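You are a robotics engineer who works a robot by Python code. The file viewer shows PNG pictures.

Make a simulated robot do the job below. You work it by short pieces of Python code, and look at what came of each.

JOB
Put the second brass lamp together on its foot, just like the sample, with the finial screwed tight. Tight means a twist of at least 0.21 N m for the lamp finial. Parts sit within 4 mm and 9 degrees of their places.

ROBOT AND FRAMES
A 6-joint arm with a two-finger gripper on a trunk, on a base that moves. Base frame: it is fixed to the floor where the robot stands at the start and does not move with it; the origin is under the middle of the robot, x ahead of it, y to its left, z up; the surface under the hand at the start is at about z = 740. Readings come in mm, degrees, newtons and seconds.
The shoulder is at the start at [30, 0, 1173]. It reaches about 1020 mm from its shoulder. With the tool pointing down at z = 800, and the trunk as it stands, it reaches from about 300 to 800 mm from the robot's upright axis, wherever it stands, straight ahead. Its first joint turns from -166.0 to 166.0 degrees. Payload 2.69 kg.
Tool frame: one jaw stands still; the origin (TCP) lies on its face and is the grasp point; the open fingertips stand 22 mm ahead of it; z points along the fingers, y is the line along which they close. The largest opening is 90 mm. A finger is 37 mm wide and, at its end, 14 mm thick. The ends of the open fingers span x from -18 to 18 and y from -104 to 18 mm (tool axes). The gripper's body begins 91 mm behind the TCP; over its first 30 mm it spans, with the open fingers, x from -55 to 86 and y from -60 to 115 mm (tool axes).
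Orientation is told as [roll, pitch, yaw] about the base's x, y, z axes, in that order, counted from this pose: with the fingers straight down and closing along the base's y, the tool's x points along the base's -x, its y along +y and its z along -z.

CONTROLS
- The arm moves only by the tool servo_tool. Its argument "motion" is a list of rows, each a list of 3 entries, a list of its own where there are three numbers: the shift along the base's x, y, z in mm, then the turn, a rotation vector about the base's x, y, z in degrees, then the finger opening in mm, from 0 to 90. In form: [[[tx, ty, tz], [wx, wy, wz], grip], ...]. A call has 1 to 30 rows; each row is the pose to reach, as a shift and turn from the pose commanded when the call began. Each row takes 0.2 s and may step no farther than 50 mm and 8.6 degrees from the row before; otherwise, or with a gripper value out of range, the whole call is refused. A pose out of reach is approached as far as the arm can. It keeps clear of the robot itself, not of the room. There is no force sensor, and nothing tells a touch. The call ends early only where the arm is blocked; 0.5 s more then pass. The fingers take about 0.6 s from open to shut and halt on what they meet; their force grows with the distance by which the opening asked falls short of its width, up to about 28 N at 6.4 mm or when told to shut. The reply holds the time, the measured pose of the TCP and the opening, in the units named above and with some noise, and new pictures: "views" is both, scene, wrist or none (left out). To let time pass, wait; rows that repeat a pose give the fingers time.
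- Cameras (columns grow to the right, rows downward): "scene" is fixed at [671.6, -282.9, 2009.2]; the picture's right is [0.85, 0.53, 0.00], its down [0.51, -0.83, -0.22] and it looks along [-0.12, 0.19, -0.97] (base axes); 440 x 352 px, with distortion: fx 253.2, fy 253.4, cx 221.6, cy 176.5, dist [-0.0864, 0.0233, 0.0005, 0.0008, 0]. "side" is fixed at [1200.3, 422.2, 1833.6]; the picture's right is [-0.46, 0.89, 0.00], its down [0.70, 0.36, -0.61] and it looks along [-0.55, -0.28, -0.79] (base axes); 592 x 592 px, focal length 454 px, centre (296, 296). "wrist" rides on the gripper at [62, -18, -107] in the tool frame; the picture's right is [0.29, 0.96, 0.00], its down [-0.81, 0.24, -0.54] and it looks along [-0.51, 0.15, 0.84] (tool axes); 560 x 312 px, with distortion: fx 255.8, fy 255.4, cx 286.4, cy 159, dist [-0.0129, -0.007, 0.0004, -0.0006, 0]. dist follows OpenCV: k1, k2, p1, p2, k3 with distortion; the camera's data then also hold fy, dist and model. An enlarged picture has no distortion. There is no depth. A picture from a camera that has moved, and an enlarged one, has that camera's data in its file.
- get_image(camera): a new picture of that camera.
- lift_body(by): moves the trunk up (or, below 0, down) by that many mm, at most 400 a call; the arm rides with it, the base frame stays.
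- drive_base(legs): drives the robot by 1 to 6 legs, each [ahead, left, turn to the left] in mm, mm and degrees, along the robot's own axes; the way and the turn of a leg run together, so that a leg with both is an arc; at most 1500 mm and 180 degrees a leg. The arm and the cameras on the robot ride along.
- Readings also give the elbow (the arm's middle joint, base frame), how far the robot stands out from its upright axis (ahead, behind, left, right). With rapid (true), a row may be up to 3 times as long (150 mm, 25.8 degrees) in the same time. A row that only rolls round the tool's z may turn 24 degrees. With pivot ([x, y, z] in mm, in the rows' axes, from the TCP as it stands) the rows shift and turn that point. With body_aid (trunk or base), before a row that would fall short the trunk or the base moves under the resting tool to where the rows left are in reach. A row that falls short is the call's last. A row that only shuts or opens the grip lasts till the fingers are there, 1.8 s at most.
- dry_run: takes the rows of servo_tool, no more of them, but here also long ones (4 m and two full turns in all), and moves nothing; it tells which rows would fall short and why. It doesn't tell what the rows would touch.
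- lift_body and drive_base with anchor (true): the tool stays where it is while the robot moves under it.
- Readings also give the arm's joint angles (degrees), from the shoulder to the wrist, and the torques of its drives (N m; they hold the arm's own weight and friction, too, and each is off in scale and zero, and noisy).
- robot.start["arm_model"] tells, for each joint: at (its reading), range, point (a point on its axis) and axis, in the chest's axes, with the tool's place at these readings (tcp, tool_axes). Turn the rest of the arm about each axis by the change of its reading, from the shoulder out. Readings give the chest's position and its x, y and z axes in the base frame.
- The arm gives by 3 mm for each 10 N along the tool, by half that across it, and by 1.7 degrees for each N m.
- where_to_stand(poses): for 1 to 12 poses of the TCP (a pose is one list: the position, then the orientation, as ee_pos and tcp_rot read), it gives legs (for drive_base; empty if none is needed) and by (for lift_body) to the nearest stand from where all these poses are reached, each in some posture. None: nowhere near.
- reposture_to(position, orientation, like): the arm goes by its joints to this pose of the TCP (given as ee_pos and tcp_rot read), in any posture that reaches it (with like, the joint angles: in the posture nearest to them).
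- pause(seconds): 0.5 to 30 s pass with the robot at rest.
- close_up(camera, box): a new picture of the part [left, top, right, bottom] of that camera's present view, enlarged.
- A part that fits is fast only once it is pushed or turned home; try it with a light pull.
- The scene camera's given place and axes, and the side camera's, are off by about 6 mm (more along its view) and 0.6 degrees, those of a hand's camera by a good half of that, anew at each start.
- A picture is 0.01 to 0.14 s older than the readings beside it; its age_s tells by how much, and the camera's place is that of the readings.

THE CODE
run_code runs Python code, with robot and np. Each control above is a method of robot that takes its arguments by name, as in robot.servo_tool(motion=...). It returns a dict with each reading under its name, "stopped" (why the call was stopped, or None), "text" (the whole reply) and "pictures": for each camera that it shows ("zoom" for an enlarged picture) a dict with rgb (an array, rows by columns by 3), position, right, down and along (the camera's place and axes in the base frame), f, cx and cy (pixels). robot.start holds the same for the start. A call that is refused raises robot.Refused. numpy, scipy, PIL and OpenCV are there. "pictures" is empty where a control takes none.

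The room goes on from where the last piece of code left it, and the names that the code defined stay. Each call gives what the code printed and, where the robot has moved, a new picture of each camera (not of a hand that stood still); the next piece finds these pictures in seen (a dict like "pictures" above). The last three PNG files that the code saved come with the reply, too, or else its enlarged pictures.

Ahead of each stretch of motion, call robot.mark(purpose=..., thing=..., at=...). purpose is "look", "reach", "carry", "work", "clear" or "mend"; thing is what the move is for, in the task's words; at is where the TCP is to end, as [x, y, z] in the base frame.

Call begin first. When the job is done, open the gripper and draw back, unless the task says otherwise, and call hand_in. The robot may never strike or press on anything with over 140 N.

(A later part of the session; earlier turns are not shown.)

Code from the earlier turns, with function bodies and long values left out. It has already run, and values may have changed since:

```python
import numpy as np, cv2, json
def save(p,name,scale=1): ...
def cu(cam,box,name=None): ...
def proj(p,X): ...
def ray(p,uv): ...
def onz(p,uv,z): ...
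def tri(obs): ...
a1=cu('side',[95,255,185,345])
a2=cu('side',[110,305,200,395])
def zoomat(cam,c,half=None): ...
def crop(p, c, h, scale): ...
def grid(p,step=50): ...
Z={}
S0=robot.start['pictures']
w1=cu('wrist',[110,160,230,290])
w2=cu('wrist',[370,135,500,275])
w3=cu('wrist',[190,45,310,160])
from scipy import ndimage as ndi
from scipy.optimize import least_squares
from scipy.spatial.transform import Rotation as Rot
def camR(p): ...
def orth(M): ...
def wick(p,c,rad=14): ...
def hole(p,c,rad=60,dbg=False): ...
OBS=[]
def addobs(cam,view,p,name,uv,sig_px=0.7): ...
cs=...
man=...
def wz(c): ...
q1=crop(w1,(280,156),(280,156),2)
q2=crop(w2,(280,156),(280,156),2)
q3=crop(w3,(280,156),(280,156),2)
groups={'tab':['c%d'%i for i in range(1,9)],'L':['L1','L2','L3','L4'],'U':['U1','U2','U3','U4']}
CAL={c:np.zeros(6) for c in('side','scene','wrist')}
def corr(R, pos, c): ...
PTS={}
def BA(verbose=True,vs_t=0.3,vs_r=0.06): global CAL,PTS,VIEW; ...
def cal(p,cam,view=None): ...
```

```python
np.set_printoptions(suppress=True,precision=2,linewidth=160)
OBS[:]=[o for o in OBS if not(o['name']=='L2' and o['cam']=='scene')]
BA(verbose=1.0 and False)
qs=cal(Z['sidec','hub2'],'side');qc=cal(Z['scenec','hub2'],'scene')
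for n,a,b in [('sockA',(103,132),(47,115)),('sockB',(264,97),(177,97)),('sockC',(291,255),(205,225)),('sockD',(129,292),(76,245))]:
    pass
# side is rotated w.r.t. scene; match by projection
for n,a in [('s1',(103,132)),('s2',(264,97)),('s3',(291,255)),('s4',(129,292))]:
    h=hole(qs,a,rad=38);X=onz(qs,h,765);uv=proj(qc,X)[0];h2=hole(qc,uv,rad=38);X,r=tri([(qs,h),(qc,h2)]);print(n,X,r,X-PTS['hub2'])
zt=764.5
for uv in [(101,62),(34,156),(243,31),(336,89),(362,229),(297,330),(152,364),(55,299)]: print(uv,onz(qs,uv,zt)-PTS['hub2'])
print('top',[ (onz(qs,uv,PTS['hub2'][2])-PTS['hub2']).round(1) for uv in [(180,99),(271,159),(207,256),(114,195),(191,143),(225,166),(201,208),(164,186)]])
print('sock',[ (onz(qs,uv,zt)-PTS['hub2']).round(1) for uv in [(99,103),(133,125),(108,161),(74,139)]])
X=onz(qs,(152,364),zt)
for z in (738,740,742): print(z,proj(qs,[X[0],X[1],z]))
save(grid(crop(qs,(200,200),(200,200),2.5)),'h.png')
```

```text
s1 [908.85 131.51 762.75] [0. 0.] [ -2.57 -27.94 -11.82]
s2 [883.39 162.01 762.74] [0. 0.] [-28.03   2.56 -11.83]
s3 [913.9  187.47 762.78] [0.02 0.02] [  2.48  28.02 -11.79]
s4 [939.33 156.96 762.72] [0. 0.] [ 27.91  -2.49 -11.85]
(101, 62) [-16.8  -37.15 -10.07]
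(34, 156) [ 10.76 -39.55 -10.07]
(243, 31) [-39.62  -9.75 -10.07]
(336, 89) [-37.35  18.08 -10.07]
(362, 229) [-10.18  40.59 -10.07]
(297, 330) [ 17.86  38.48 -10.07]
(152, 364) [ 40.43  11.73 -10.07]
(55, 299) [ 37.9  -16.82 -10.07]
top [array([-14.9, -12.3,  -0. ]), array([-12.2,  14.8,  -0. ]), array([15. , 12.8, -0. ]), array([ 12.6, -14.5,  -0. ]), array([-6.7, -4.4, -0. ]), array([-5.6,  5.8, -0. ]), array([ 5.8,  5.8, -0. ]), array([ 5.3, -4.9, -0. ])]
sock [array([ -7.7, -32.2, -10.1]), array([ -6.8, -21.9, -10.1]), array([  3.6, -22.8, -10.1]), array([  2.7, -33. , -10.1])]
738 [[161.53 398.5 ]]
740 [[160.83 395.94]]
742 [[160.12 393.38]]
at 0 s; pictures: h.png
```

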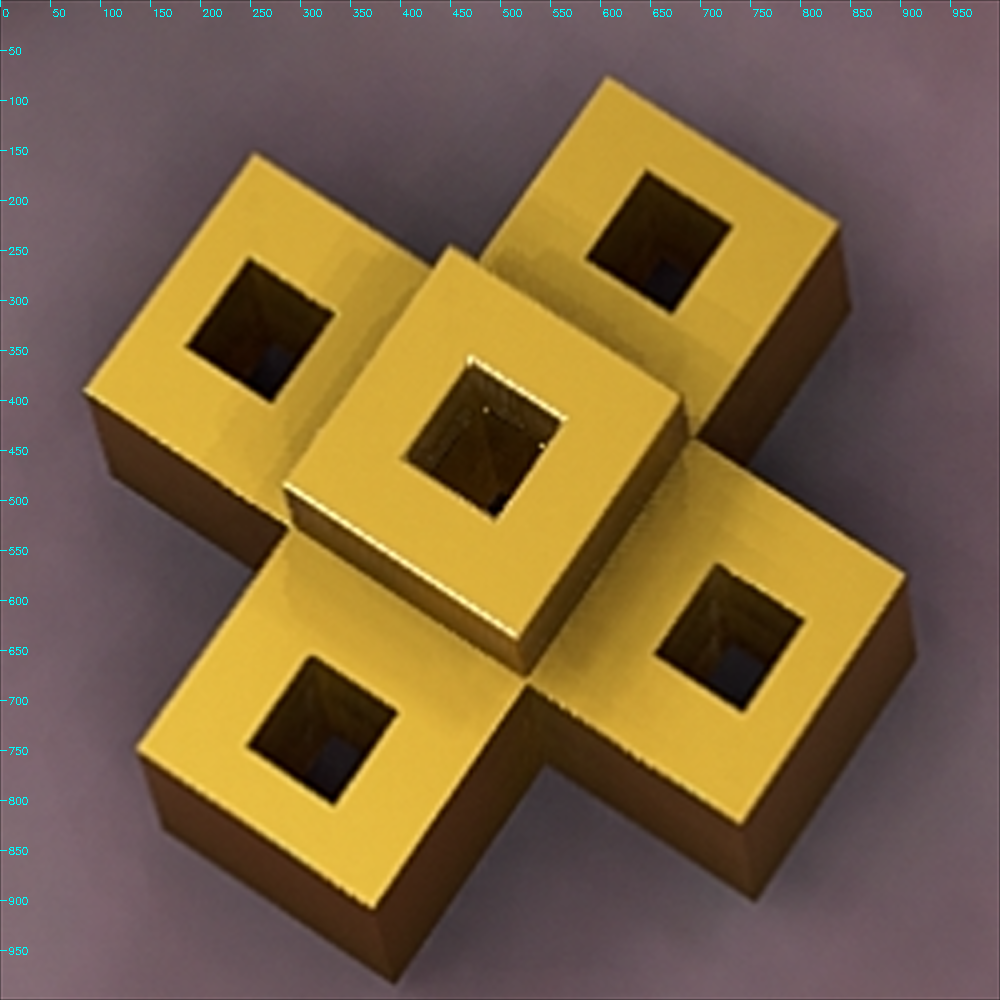

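```python
A1=cal(crop(a1,(296,296),(296,296),1.7),'side');A2=cal(crop(a2,(296,296),(296,296),1.7),'side')
ax=(PTS['U1']+PTS['U2']+PTS['U3']+PTS['U4'])/4;print('axis',ax)
def zat(p,uv,xy):
    d=ray(p,uv);o=p['position'];t=np.dot(np.asarray(xy)-o[:2],d[:2])/np.dot(d[:2],d[:2]);X=o+t*d
    return round(X[2],1),round(np.linalg.norm(X[:2]-xy),1)
print('lower socket top',zat(A2,(370,528),ax[:2]+[39,14]),zat(A2,(535,484),ax[:2]+[14,39]),'bottom',zat(A2,(398,580),ax[:2]+[39,14]))
print('upper socket top',zat(A1,(364,757),ax[:2]+[39,14]),zat(A1,(548,708),ax[:2]+[14,39]),'bottom',zat(A1,(398,820),ax[:2]+[39,14]))
print('finial tip',zat(A1,(244,187),ax[:2]),'cap top centre',zat(A1,(338,378),ax[:2]))
Q3=cal(q3,'wrist',0);print('foot top',zat(Q3,(550,394),PTS['rodtop'][:2]))
b1=cal(zoomat('side',(335,368)),'side');b2=cal(zoomat('side',(385,405)),'side')
B1=crop(b1,(296,296),(296,296),1.8);B2=crop(b2,(296,296),(296,296),1.8)
save(grid(B1),'b1.png');save(grid(B2),'b2.png')
r1=crop(cal(Z['sidec','rodtop'],'side'),(190,205),(60,60),5);r2=crop(cal(Z['scenec','rodtop'],'scene'),(145,190),(60,60),5)
save(np.hstack([grid(r1),grid(r2)]),'r.png')
```

```text
axis [ 812.87 -190.42 1057.21]
lower socket top (np.float64(870.4), np.float64(0.2)) (np.float64(870.4), np.float64(0.3)) bottom (np.float64(847.9), np.float64(0.0))
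upper socket top (np.float64(997.7), np.float64(0.6)) (np.float64(998.3), np.float64(0.5)) bottom (np.float64(975.1), np.float64(0.4))
finial tip (np.float64(1123.0), np.float64(0.3)) cap top centre (np.float64(1066.5), np.float64(0.1))
foot top (np.float64(782.1), np.float64(0.1))
at 0 s; pictures: b1.png, b2.png, r.png
```

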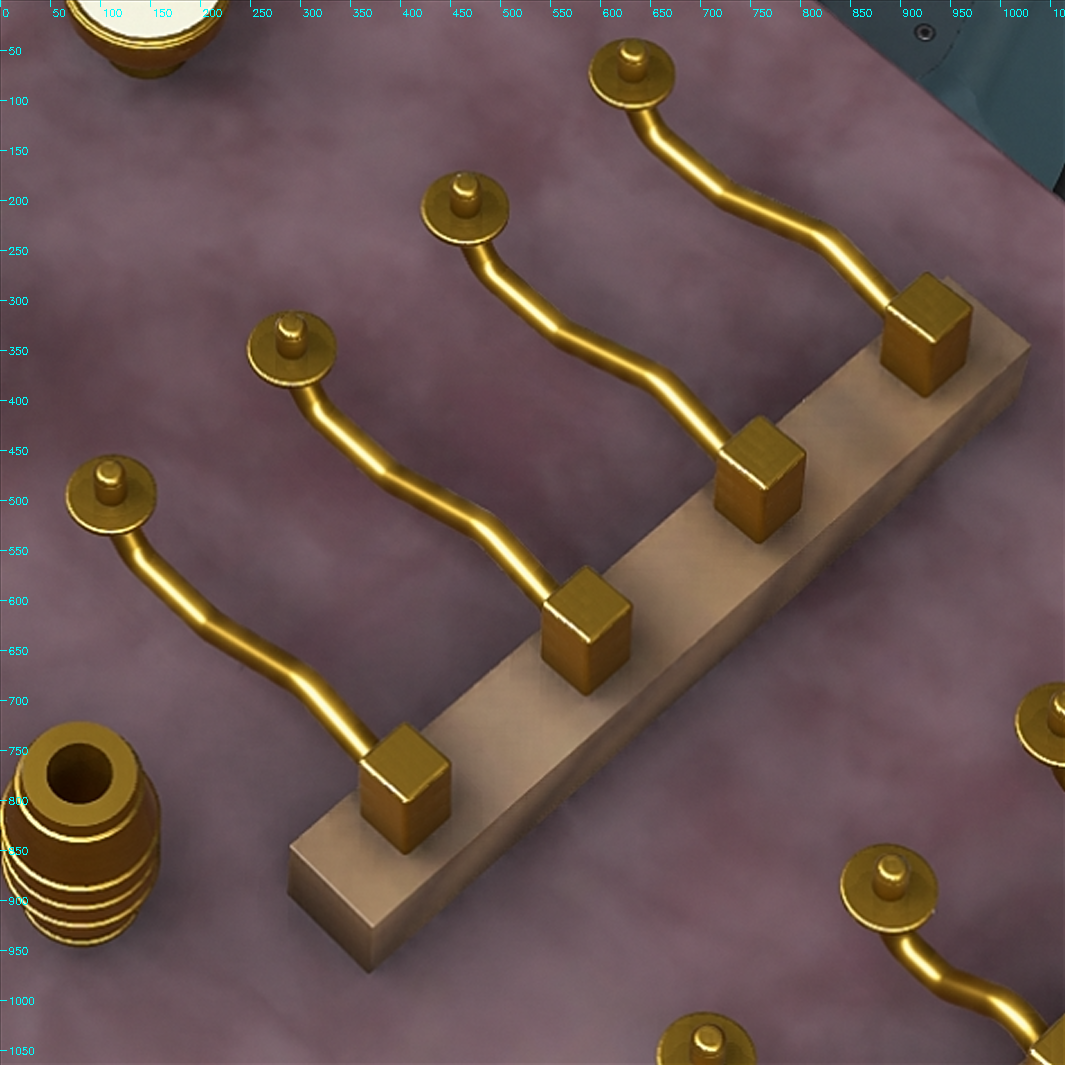

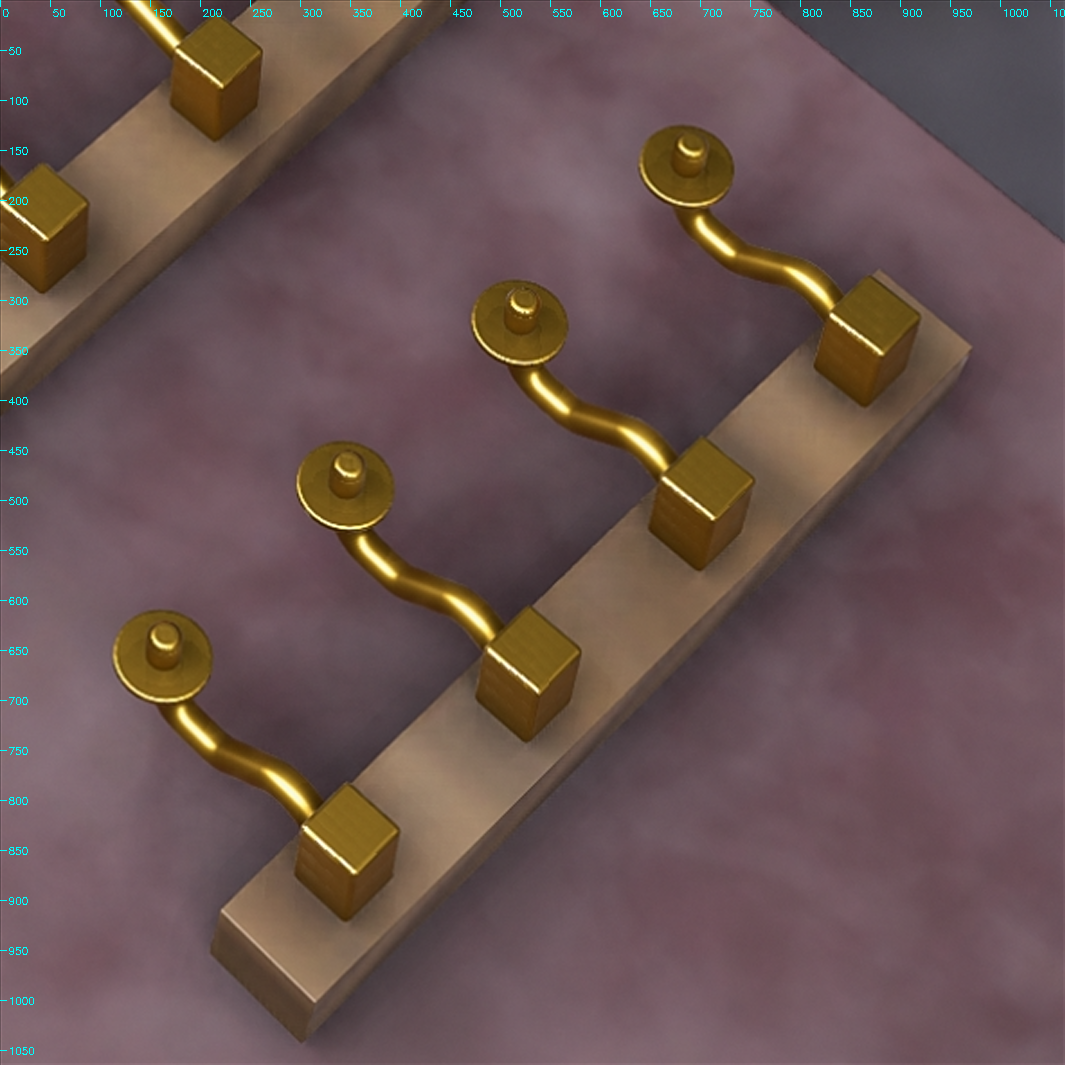

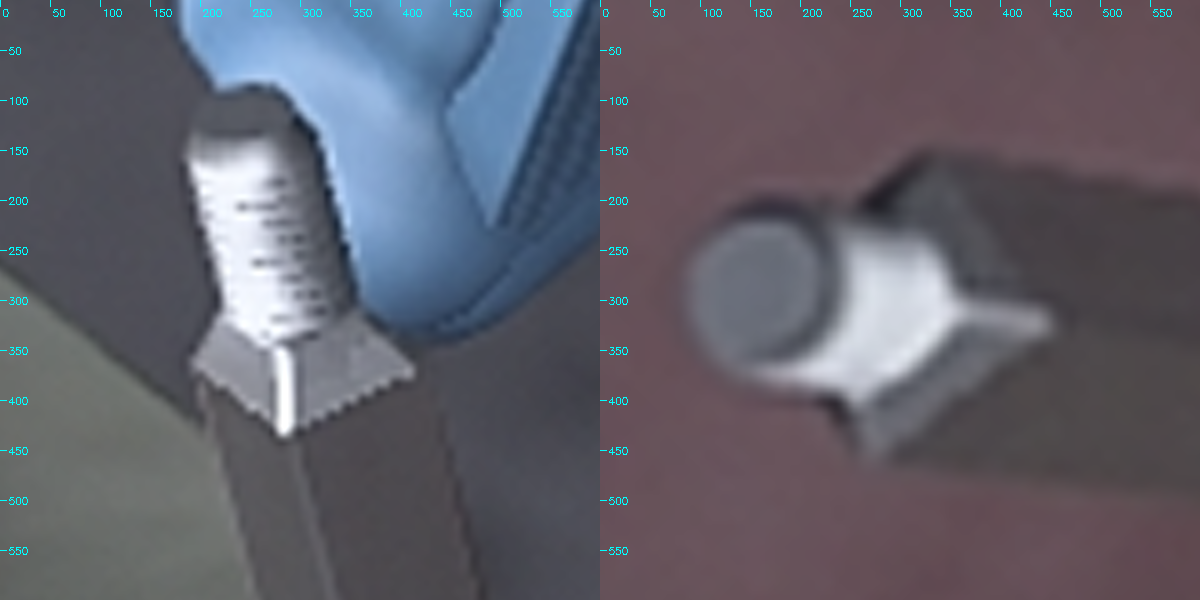

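```python
def ortho(p,c,half,z,res=0.25):
    # top-down view: image right = -y (base), image down = -x (base)
    n=int(2*half/res);a=(np.arange(n)-(n-1)/2)*res
    U,V=np.meshgrid(a,a)
    X=np.c_[(c[0]-V).ravel(),(c[1]-U).ravel(),np.full(U.size,z)]
    uv=proj(p,X).astype(np.float32)
    return cv2.remap(np.asarray(p['rgb']).astype(np.uint8),uv[:,0].reshape(n,n),uv[:,1].reshape(n,n),cv2.INTER_CUBIC)
def look(cam,X):
    return cal(zoomat(cam,proj(cal(S0[cam],cam),X)[0]),cam)
for c in [(560,-330),(780,40),(950,300),(400,40)]:
    pa=look('side',[*c,740]);pb=look('scene',[*c,740]);sc=[]
    zz=np.arange(728,750,0.5)
    for z in zz:
        ia=ortho(pa,c,50,z,0.5)[...,0].astype(float);ib=ortho(pb,c,50,z,0.5)[...,0].astype(float)
        ia=ndi.gaussian_filter(ia,2)-ndi.gaussian_filter(ia,10);ib=ndi.gaussian_filter(ib,2)-ndi.gaussian_filter(ib,10)
        sc.append(np.corrcoef(ia.ravel(),ib.ravel())[0,1])
    print(c,zz[np.argmax(sc)],round(max(sc),2))
c1_=look('scene',[600,215,790]);c2_=look('scene',[600,385,790])
C1=crop(c1_,(220,175),(220,175),2.5);C2=crop(c2_,(220,175),(220,175),2.5)
save(grid(C1),'c1.png');save(grid(C2),'c2.png')
```

```text
(560, -330) 736.5 0.13
(780, 40) 738.0 0.15
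(950, 300) 739.5 0.79
(400, 40) 737.5 0.96
at 0 s; pictures: c1.png, c2.png
```

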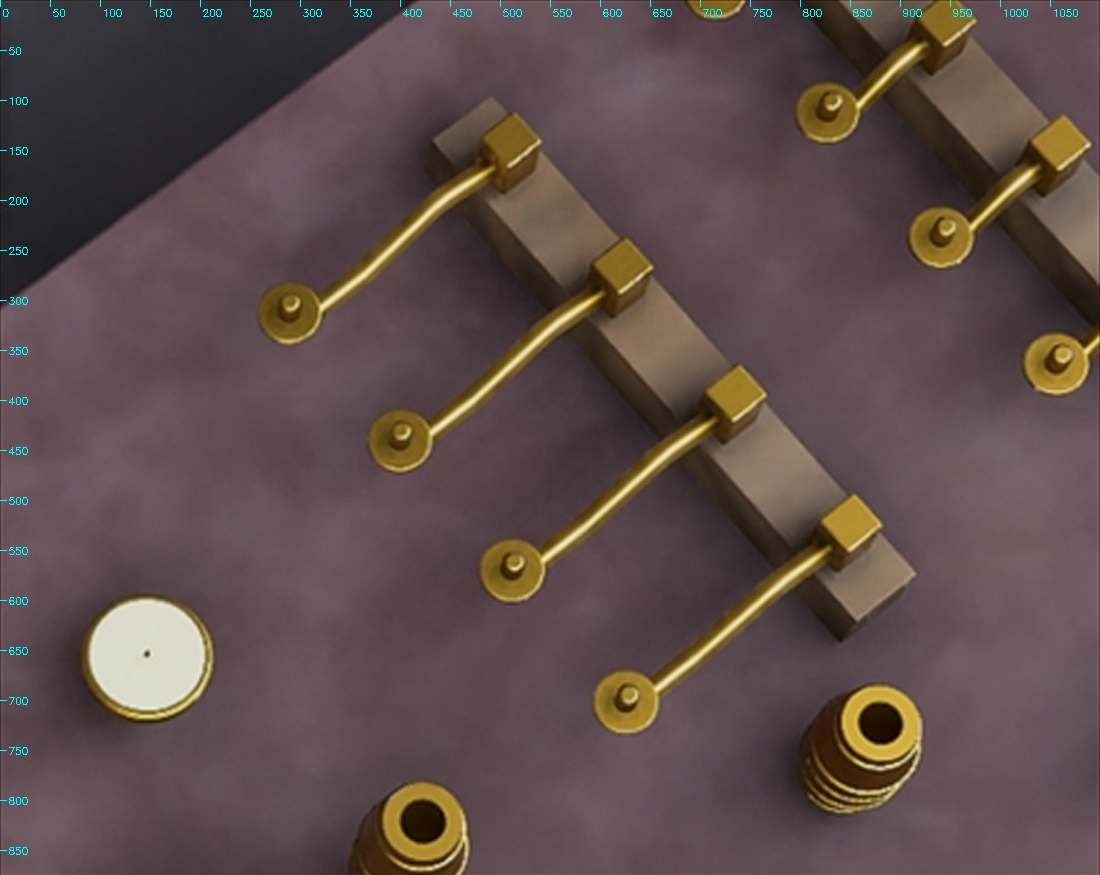

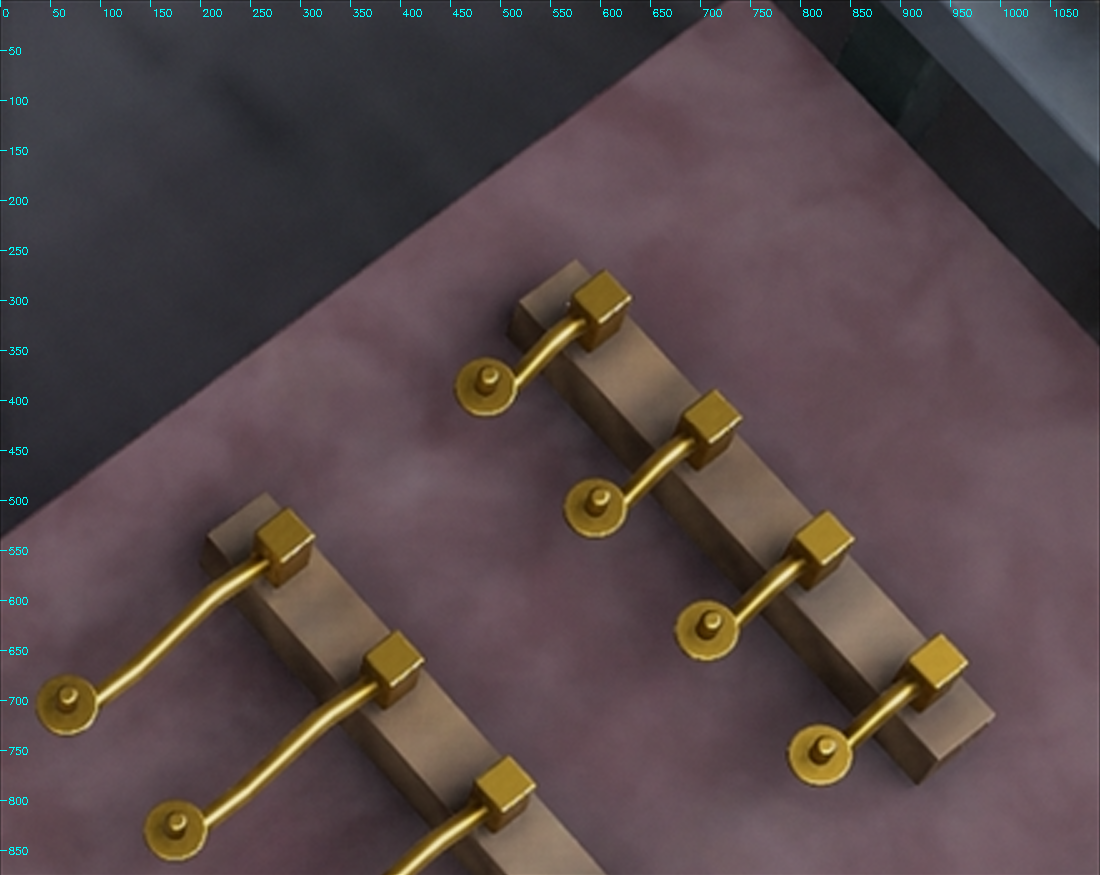

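```python
armpx={'l1':[((929,307),(511,140)),((632,52),(291,304)),((632,74),(289,313))],
'l2':[((762,452),(622,265)),((464,186),(402,432)),((465,208),(400,440))],
'l3':[((588,604),(735,393)),((290,326),(515,563)),((291,349),(512,570))],
'l4':[((405,763),(850,522)),((109,469),(629,696)),((111,494),(626,702))],
's1':[((876,315),(602,295)),((690,146),(490,375)),((686,166),(485,386))],
's2':[((708,477),(712,416)),((523,301),(600,497)),((520,322),(595,507))],
's3':[((534,649),(824,537)),((348,464),(712,621)),((346,485),(707,630))],
's4':[((350,828),(938,660)),((165,635),(826,746)),((162,656),(820,755))]}
ARM={}
for k,v in armpx.items():
    pa,pb=(B1,C1) if k[0]=='l' else (B2,C2)
    r=[tri([(pa,a),(pb,b)]) for a,b in v]
    d=r[1][0]-r[0][0]
    ARM[k]=dict(top=r[0][0],pin=r[1][0],disc=r[2][0])
    print(k,r[0][0],r[1][0],r[2][0],[x[1][0] for x in r],'len',np.hypot(*d[:2]).round(1),'dir',np.degrees(np.arctan2(d[1],d[0])).round(1))
X,r=tri([(B1,(371,928)),(C1,(916,573))]);print('rack corner',X,r,zat(B1,(369,973),X[:2]))
X,r=tri([(B1,(290,847)),(C1,(856,621))]);print('rack corner',X,r,zat(B1,(288,891),X[:2]),zat(C1,(841,642),X[:2]))
X,r=tri([(B2,(314,1002)),(C2,(996,715))]);print('rack corner',X,r,zat(B2,(302,1043),X[:2]))
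zt=ARM['l4']['top'][2]
print([ (onz(B1,uv,zt)-ARM['l4']['top']).round(1) for uv in [(405,723),(451,763),(406,804),(359,762)]])
X=onz(B1,(406,804),zt);print(zat(B1,(404,855),X[:2]))
print('disc dia',np.linalg.norm(onz(B1,(66,494),ARM['l4']['disc'][2])-onz(B1,(157,494),ARM['l4']['disc'][2])),'pin',np.linalg.norm(onz(B1,(94,480),800)-onz(B1,(125,480),800)))
X,r=tri([(r1,(245,110)),(r2,(158,288))]);print('rod tip',X,r)
for a,b in [((287,437),(450,326)),((190,368),(275,462)),((415,372),(330,147))]:
    Y,r=tri([(r1,a),(r2,b)]);print(Y-X,r)
```

```text
l1 [534.6  307.37 790.44] [499.91 212.83 793.27] [499.6  213.56 783.44] [np.float64(0.08), np.float64(0.17), np.float64(0.15)] len 100.7 dir -110.1
l2 [590.86 286.46 790.46] [556.35 191.75 793.77] [556.3  192.57 784.19] [np.float64(0.08), np.float64(0.13), np.float64(0.11)] len 100.8 dir -110.0
l3 [647.26 265.53 790.13] [612.78 170.74 793.91] [612.81 171.53 783.98] [np.float64(0.22), np.float64(0.33), np.float64(0.09)] len 100.9 dir -110.0
l4 [703.77 244.58 790.14] [668.82 149.5  794.58] [669.19 150.54 784.29] [np.float64(0.04), np.float64(0.64), np.float64(0.29)] len 101.3 dir -110.2
s1 [586.59 448.98 790.22] [567.81 396.31 796.64] [567.49 396.98 786.95] [np.float64(0.03), np.float64(0.18), np.float64(0.18)] len 55.9 dir -109.6
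s2 [643.07 427.53 790.39] [623.99 375.21 796.75] [623.95 376.07 787.  ] [np.float64(0.18), np.float64(0.08), np.float64(0.0)] len 55.7 dir -110.0
s3 [699.49 406.79 790.12] [680.31 354.14 796.69] [680.51 355.06 787.2 ] [np.float64(0.08), np.float64(0.25), np.float64(0.14)] len 56.0 dir -110.0
s4 [756.04 385.67 790.4 ] [736.64 333.23 796.74] [737.04 333.85 787.11] [np.float64(0.11), np.float64(0.24), np.float64(0.01)] len 55.9 dir -110.3
rack corner [733.05 250.92 764.72] [0.08 0.08] (np.float64(740.0), np.float64(0.4))
rack corner [723.26 225.12 763.89] [0.25 0.25] (np.float64(740.5), np.float64(0.3)) (np.float64(739.9), np.float64(0.2))
rack corner [785.18 391.97 764.5 ] [0.11 0.11] (np.float64(739.3), np.float64(0.4))
[array([-9.2, -4.3,  0. ]), array([-4.8,  9.5,  0. ]), array([9.2, 4.6, 0. ]), array([ 4.5, -9.5,  0. ])]
(np.float64(763.7), np.float64(0.7))
disc dia 21.884432915402083 pin 7.357761171097653
rod tip [ 346.97 -427.78 1078.4 ] [0.06 0.06]
[  5.99   2.71 -17.73] [0.02 0.02]
[  3.13  -6.28 -17.39] [0.22 0.22]
[ -2.77   6.14 -17.32] [0.46 0.46]
at 0 s; pictures: none, as the robot has not moved
```

```python
g1=cal(cu('side',[145,60,245,170]),'side');g2=cal(cu('scene',[65,160,145,235]),'scene')
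def Rtool(rpy): return Rot.from_euler('xyz',rpy,degrees=True).as_matrix()@np.diag([-1.,1,-1])
def rpy_of(R): return Rot.from_matrix(R@np.diag([-1.,1,-1])).as_euler('xyz',degrees=True)
def draw(p,segs,col=(255,0,0),im=None):
    im=np.ascontiguousarray(np.asarray(p['rgb']).astype(np.uint8)).copy() if im is None else im
    for s in segs:
        uv=proj(p,s)
        if np.abs(uv).max()>1e5: continue
        cv2.polylines(im,[np.round(uv*16).astype(np.int32)],False,col,1,cv2.LINE_AA,4)
    return im
def boxsegs(lo,hi,R=np.eye(3),t=np.zeros(3)):
    out=[]
    for a in range(3):
        o=[i for i in range(3) if i!=a]
        for u in (lo[o[0]],hi[o[0]]):
            for v in (lo[o[1]],hi[o[1]]):
                s=np.zeros((2,3));s[:,o[0]]=u;s[:,o[1]]=v;s[:,a]=[lo[a],hi[a]];out.append(s@R.T+t)
    return out
R0=Rtool(robot.start['tcp_rot']);P0=np.array(robot.start['ee_pos'])
sg=boxsegs([-18,0,0],[18,14,22],R0,P0)+boxsegs([-18,-104,0],[18,-90,22],R0,P0)+boxsegs([-55,-60,-121],[86,115,-91],R0,P0)
G1=crop(g1,(296,296),(296,296),1.8);G2=crop(g2,(220,175),(220,175),2.4)
save(grid(draw(G1,sg)),'g1.png');save(grid(draw(G2,sg)),'g2.png')
SS=cal(S0['side'],'side')
for uv in [(200,188),(483,421),(22,286),(16,270),(197,177)]: print(uv,onz(SS,uv,738))
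```

```text
(200, 188) [ 140.67 -525.3   738.  ]
(483, 421) [576.56 629.51 738.  ]
(22, 286) [ 786.62 -748.47  738.  ]
(16, 270) [ 747.61 -817.82  738.  ]
(197, 177) [  91.14 -573.27  738.  ]
at 0 s; pictures: g1.png, g2.png
```

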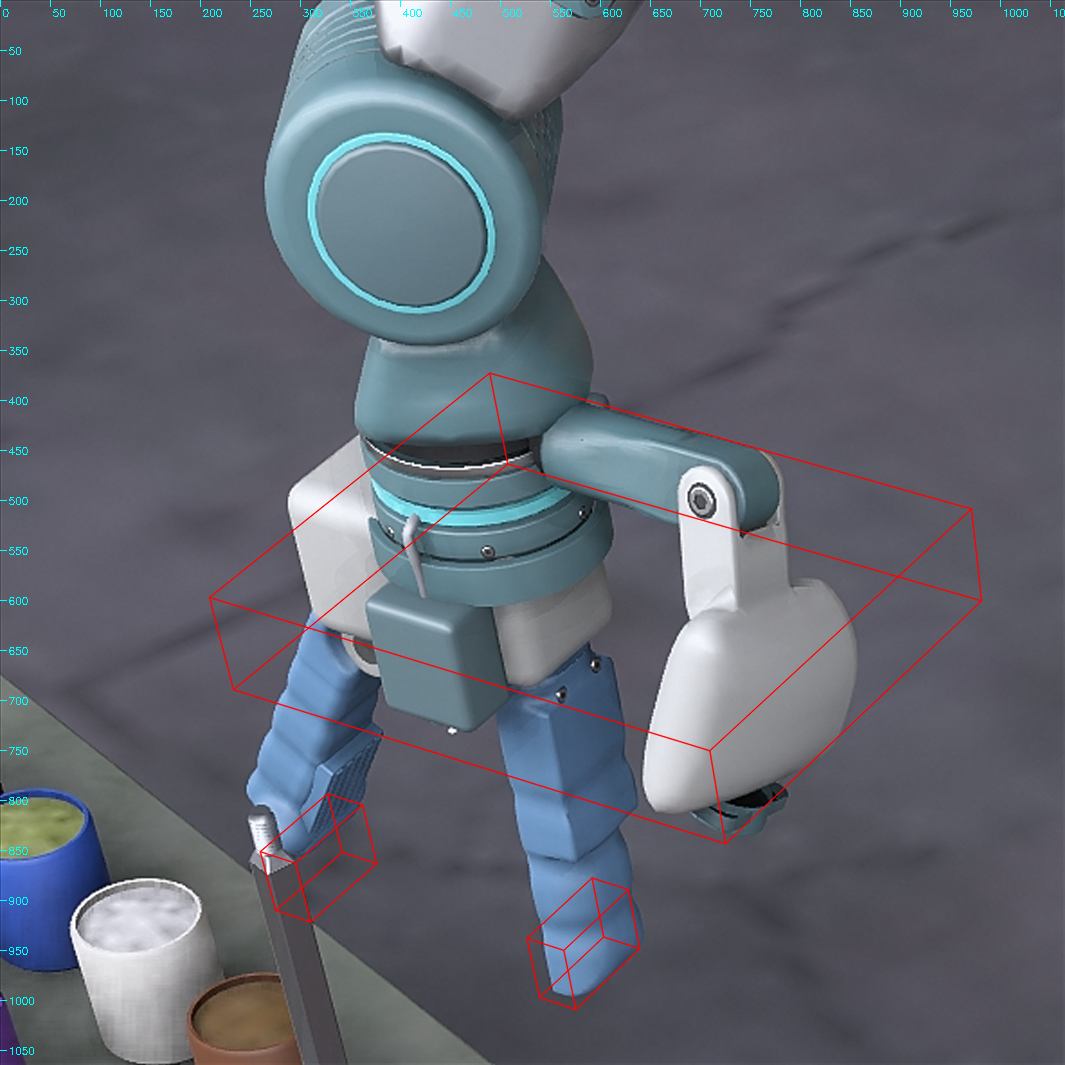

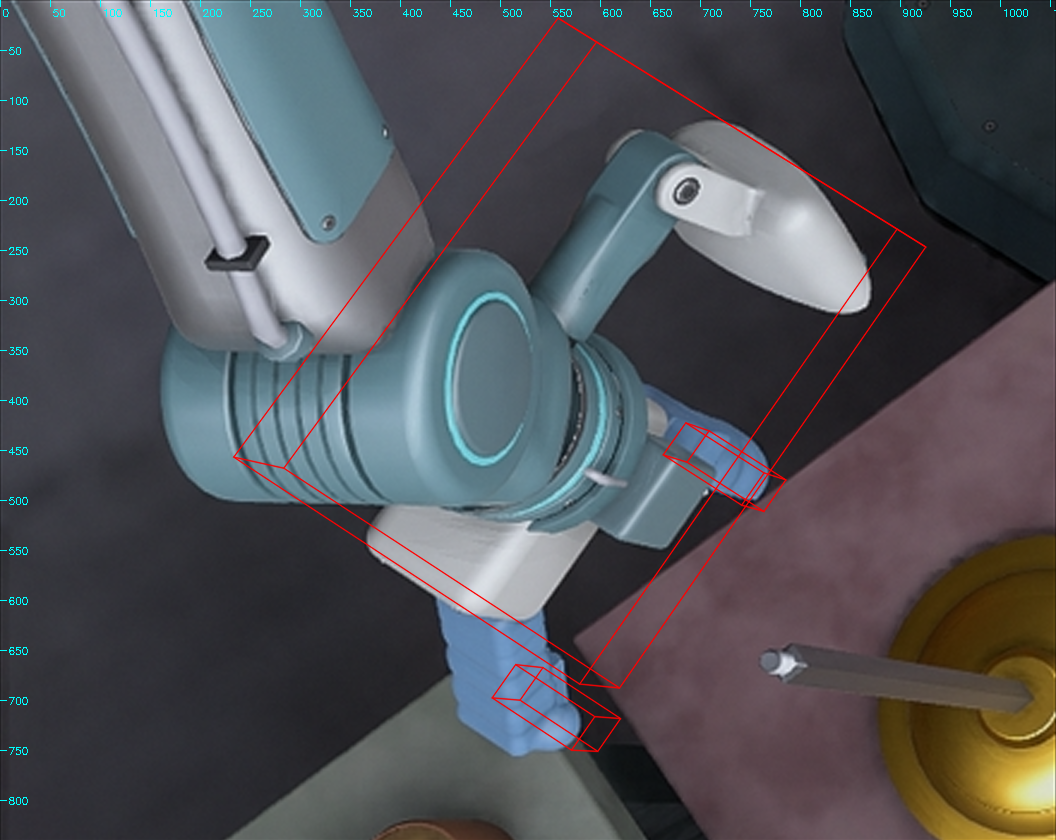

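```python
h1=look('side',P0+[0,-45,30]);H1=crop(h1,(296,320),(180,180),3)
save(grid(H1),'g1.png')
w4=cal(cu('wrist',[0,0,300,312]),'wrist');save(grid(crop(w4,(280,156),(280,156),2)),'g2.png')
w5=cal(cu('wrist',[250,80,390,250]),'wrist');W5=crop(w5,(280,156),(200,156),2.6);save(grid(W5),'g3.png')
W4=crop(w4,(280,156),(280,156),2)
```

```text
at 0 s; pictures: g1.png, g2.png, g3.png
```

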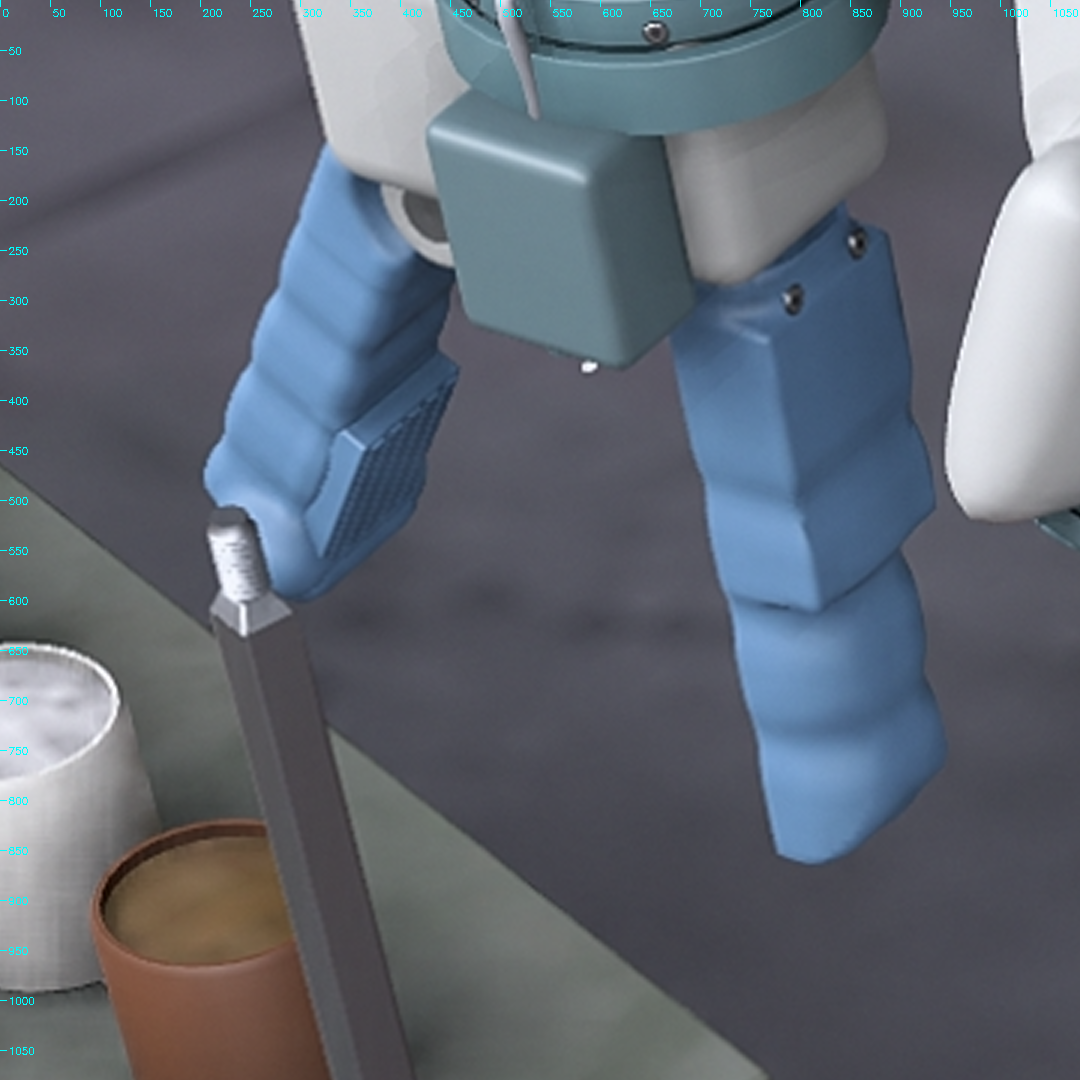

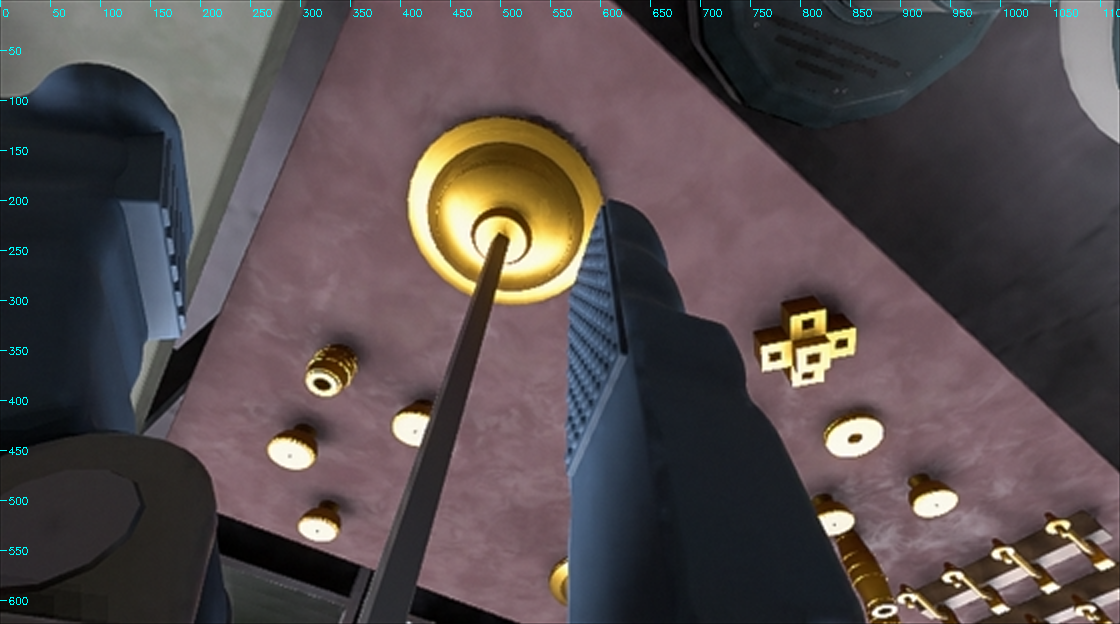

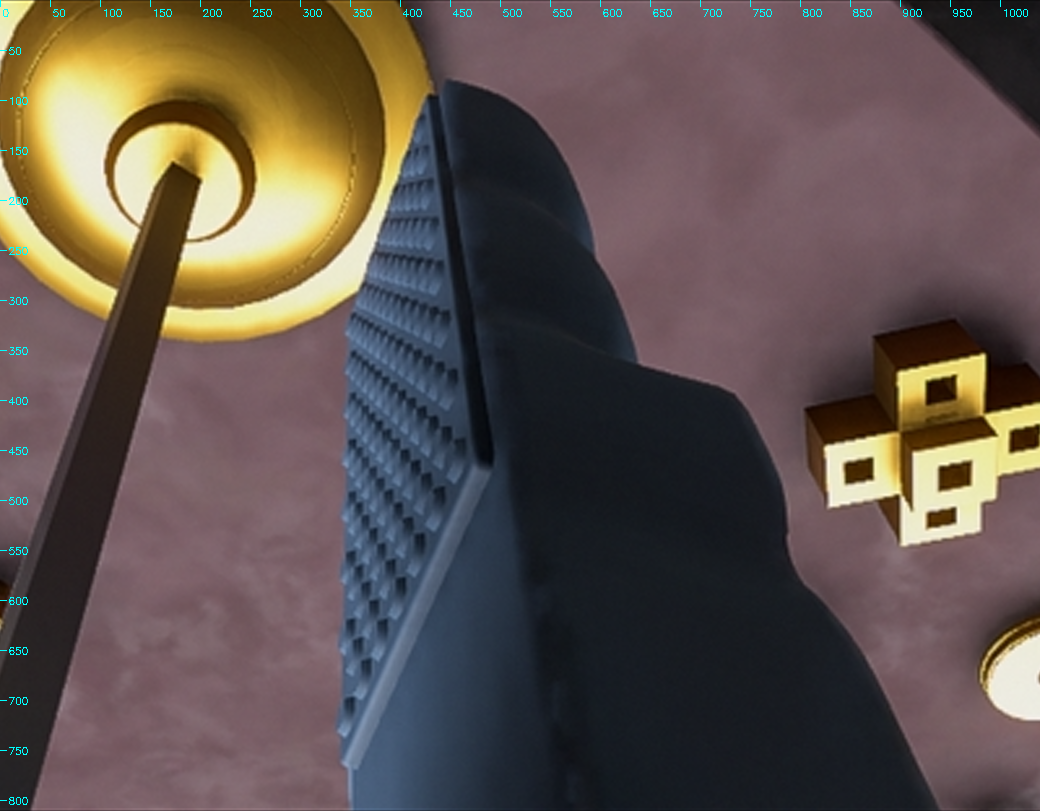

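```python
def totool(X,R=R0,P=P0): return (np.asarray(X)-P)@R
def onplane(p,uv,n,X0):
    d=ray(p,uv);t=np.dot(X0-p['position'],n)/np.dot(d,n);return p['position']+t*d
for uv in [(431,97),(480,465),(343,768),(346,315)]: print('fixed pad',totool(onplane(W5,uv,R0[:,1],P0)))
for a,b in [((458,370),(163,203)),((360,447),(181,338))]:
    X,r=tri([(H1,a),(W4,b)]);print('mov',totool(X),r)
for uv in [(326,559),(360,447),(300,598),(205,475)]: print('x=-15',totool(onplane(H1,uv,R0[:,0],P0-15*R0[:,0])))
for uv in [(165,132),(163,203),(120,200),(85,63),(178,120)]: print('x=+15',totool(onplane(W4,uv,R0[:,0],P0+15*R0[:,0])))
for uv in [(145,505),(85,468),(65,575),(215,500)]: print('hinge x=+20',totool(onplane(W4,uv,R0[:,0],P0+20*R0[:,0])))
for uv in [(405,215),(450,265),(385,195)]: print('hinge x=-20',totool(onplane(H1,uv,R0[:,0],P0-20*R0[:,0])))
for uv in [(780,855),(820,862),(820,608),(772,340)]: print('fixed x=-18',totool(onplane(H1,uv,R0[:,0],P0-18*R0[:,0])))
for a,b in [((660,810),(862,308)),((702,501),(687,191)),((467,730),(700,490)),((290,490),(368,540))]:
    X,r=tri([(G1,a),(G2,b)]);print(totool(X),r)
```

```text
fixed pad [22.04  0.   11.45]
fixed pad [ 21.8   -0.   -49.71]
fixed pad [ -6.53  -0.   -48.88]
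fixed pad [-8.59 -0.   18.93]
mov [ 16.77 -72.89 -31.92] [0.01 0.01]
mov [ -9.94 -73.36 -32.39] [0.17 0.17]
x=-15 [-15.   -82.59 -11.23]
x=-15 [-15.   -68.59 -36.87]
x=-15 [-15.   -90.85  -1.1 ]
x=-15 [ -15.   -105.39  -20.76]
x=+15 [ 15.   -93.23  -0.61]
x=+15 [ 15.   -75.11 -28.88]
x=+15 [ 15.   -79.74 -31.31]
x=+15 [  15.   -129.     26.91]
x=+15 [ 15.   -96.01   7.7 ]
hinge x=+20 [ 20.   -40.75 -82.29]
hinge x=+20 [ 20.   -46.48 -80.15]
hinge x=+20 [ 20.   -41.78 -87.9 ]
hinge x=+20 [ 20.   -36.55 -80.92]
hinge x=-20 [-20.   -41.76 -89.84]
hinge x=-20 [-20.   -34.65 -82.9 ]
hinge x=-20 [-20.   -45.02 -92.49]
fixed x=-18 [-18.     6.82  17.74]
fixed x=-18 [-18.    15.3   16.41]
fixed x=-18 [-18.    26.39 -36.45]
fixed x=-18 [-18.    27.53 -85.88]
[-47.53  86.5  -88.65] [0.63 0.63]
[  -9.19   90.3  -166.15] [0.03 0.03]
[-34.7    7.13 -84.19] [1.57 1.57]
[  15.97  -66.27 -124.33] [15.39 15.39]
at 0 s; pictures: none, as the robot has not moved
```

```python
BA(verbose=False)
ZT=738.
def circ(c,r,z,n=48):
    a=np.linspace(0,2*np.pi,n+1);return np.c_[c[0]+r*np.cos(a),c[1]+r*np.sin(a),np.full(n+1,z)]
def elev(p,c,half,z0,z1,res=0.2):
    # view rectified on the vertical plane through c facing the camera
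    d=np.r_[c[:2]-p['position'][:2],0];d/=np.linalg.norm(d);rt=np.array([d[1],-d[0],0])
    a=np.arange(-half,half,res);z=np.arange(z1,z0,-res);U,V=np.meshgrid(a,z)
    X=np.c_[c[0]+U.ravel()*rt[0],c[1]+U.ravel()*rt[1],V.ravel()]
    uv=proj(p,X).astype(np.float32)
    im=cv2.remap(np.asarray(p['rgb']).astype(np.uint8),uv[:,0].reshape(U.shape),uv[:,1].reshape(U.shape),cv2.INTER_CUBIC)
    for zz in np.arange(np.ceil(z0/10)*10,z1,10):
        y=int((z1-zz)/res);cv2.line(im,(0,y),(8,y),(0,255,255),1);cv2.putText(im,str(int(zz)),(10,y+4),0,0.35,(0,255,255),1)
    for u in np.arange(-(half//5)*5,half,5):
        x=int((u+half)/res);cv2.line(im,(x,0),(x,12 if u%10==0 else 6),(0,255,255),1)
        if u%10==0: cv2.putText(im,str(int(u)),(x-6,24),0,0.35,(0,255,255),1)
    return im
ims=[elev(look('side',PTS[k]-[0,0,20]),PTS[k],28,715,850,0.16) for k in('spA','spB','spC','fin')]
save(np.hstack(ims),'e1.png')
ims=[elev(cal(w1,'wrist',0),PTS[k],30,715,800,0.16) for k in('spA','c6','c7')]+[elev(cal(w2,'wrist',0),PTS['cap'],35,715,800,0.16)]
save(np.hstack(ims),'e2.png')
```

```text
at 0 s; pictures: e1.png, e2.png
```

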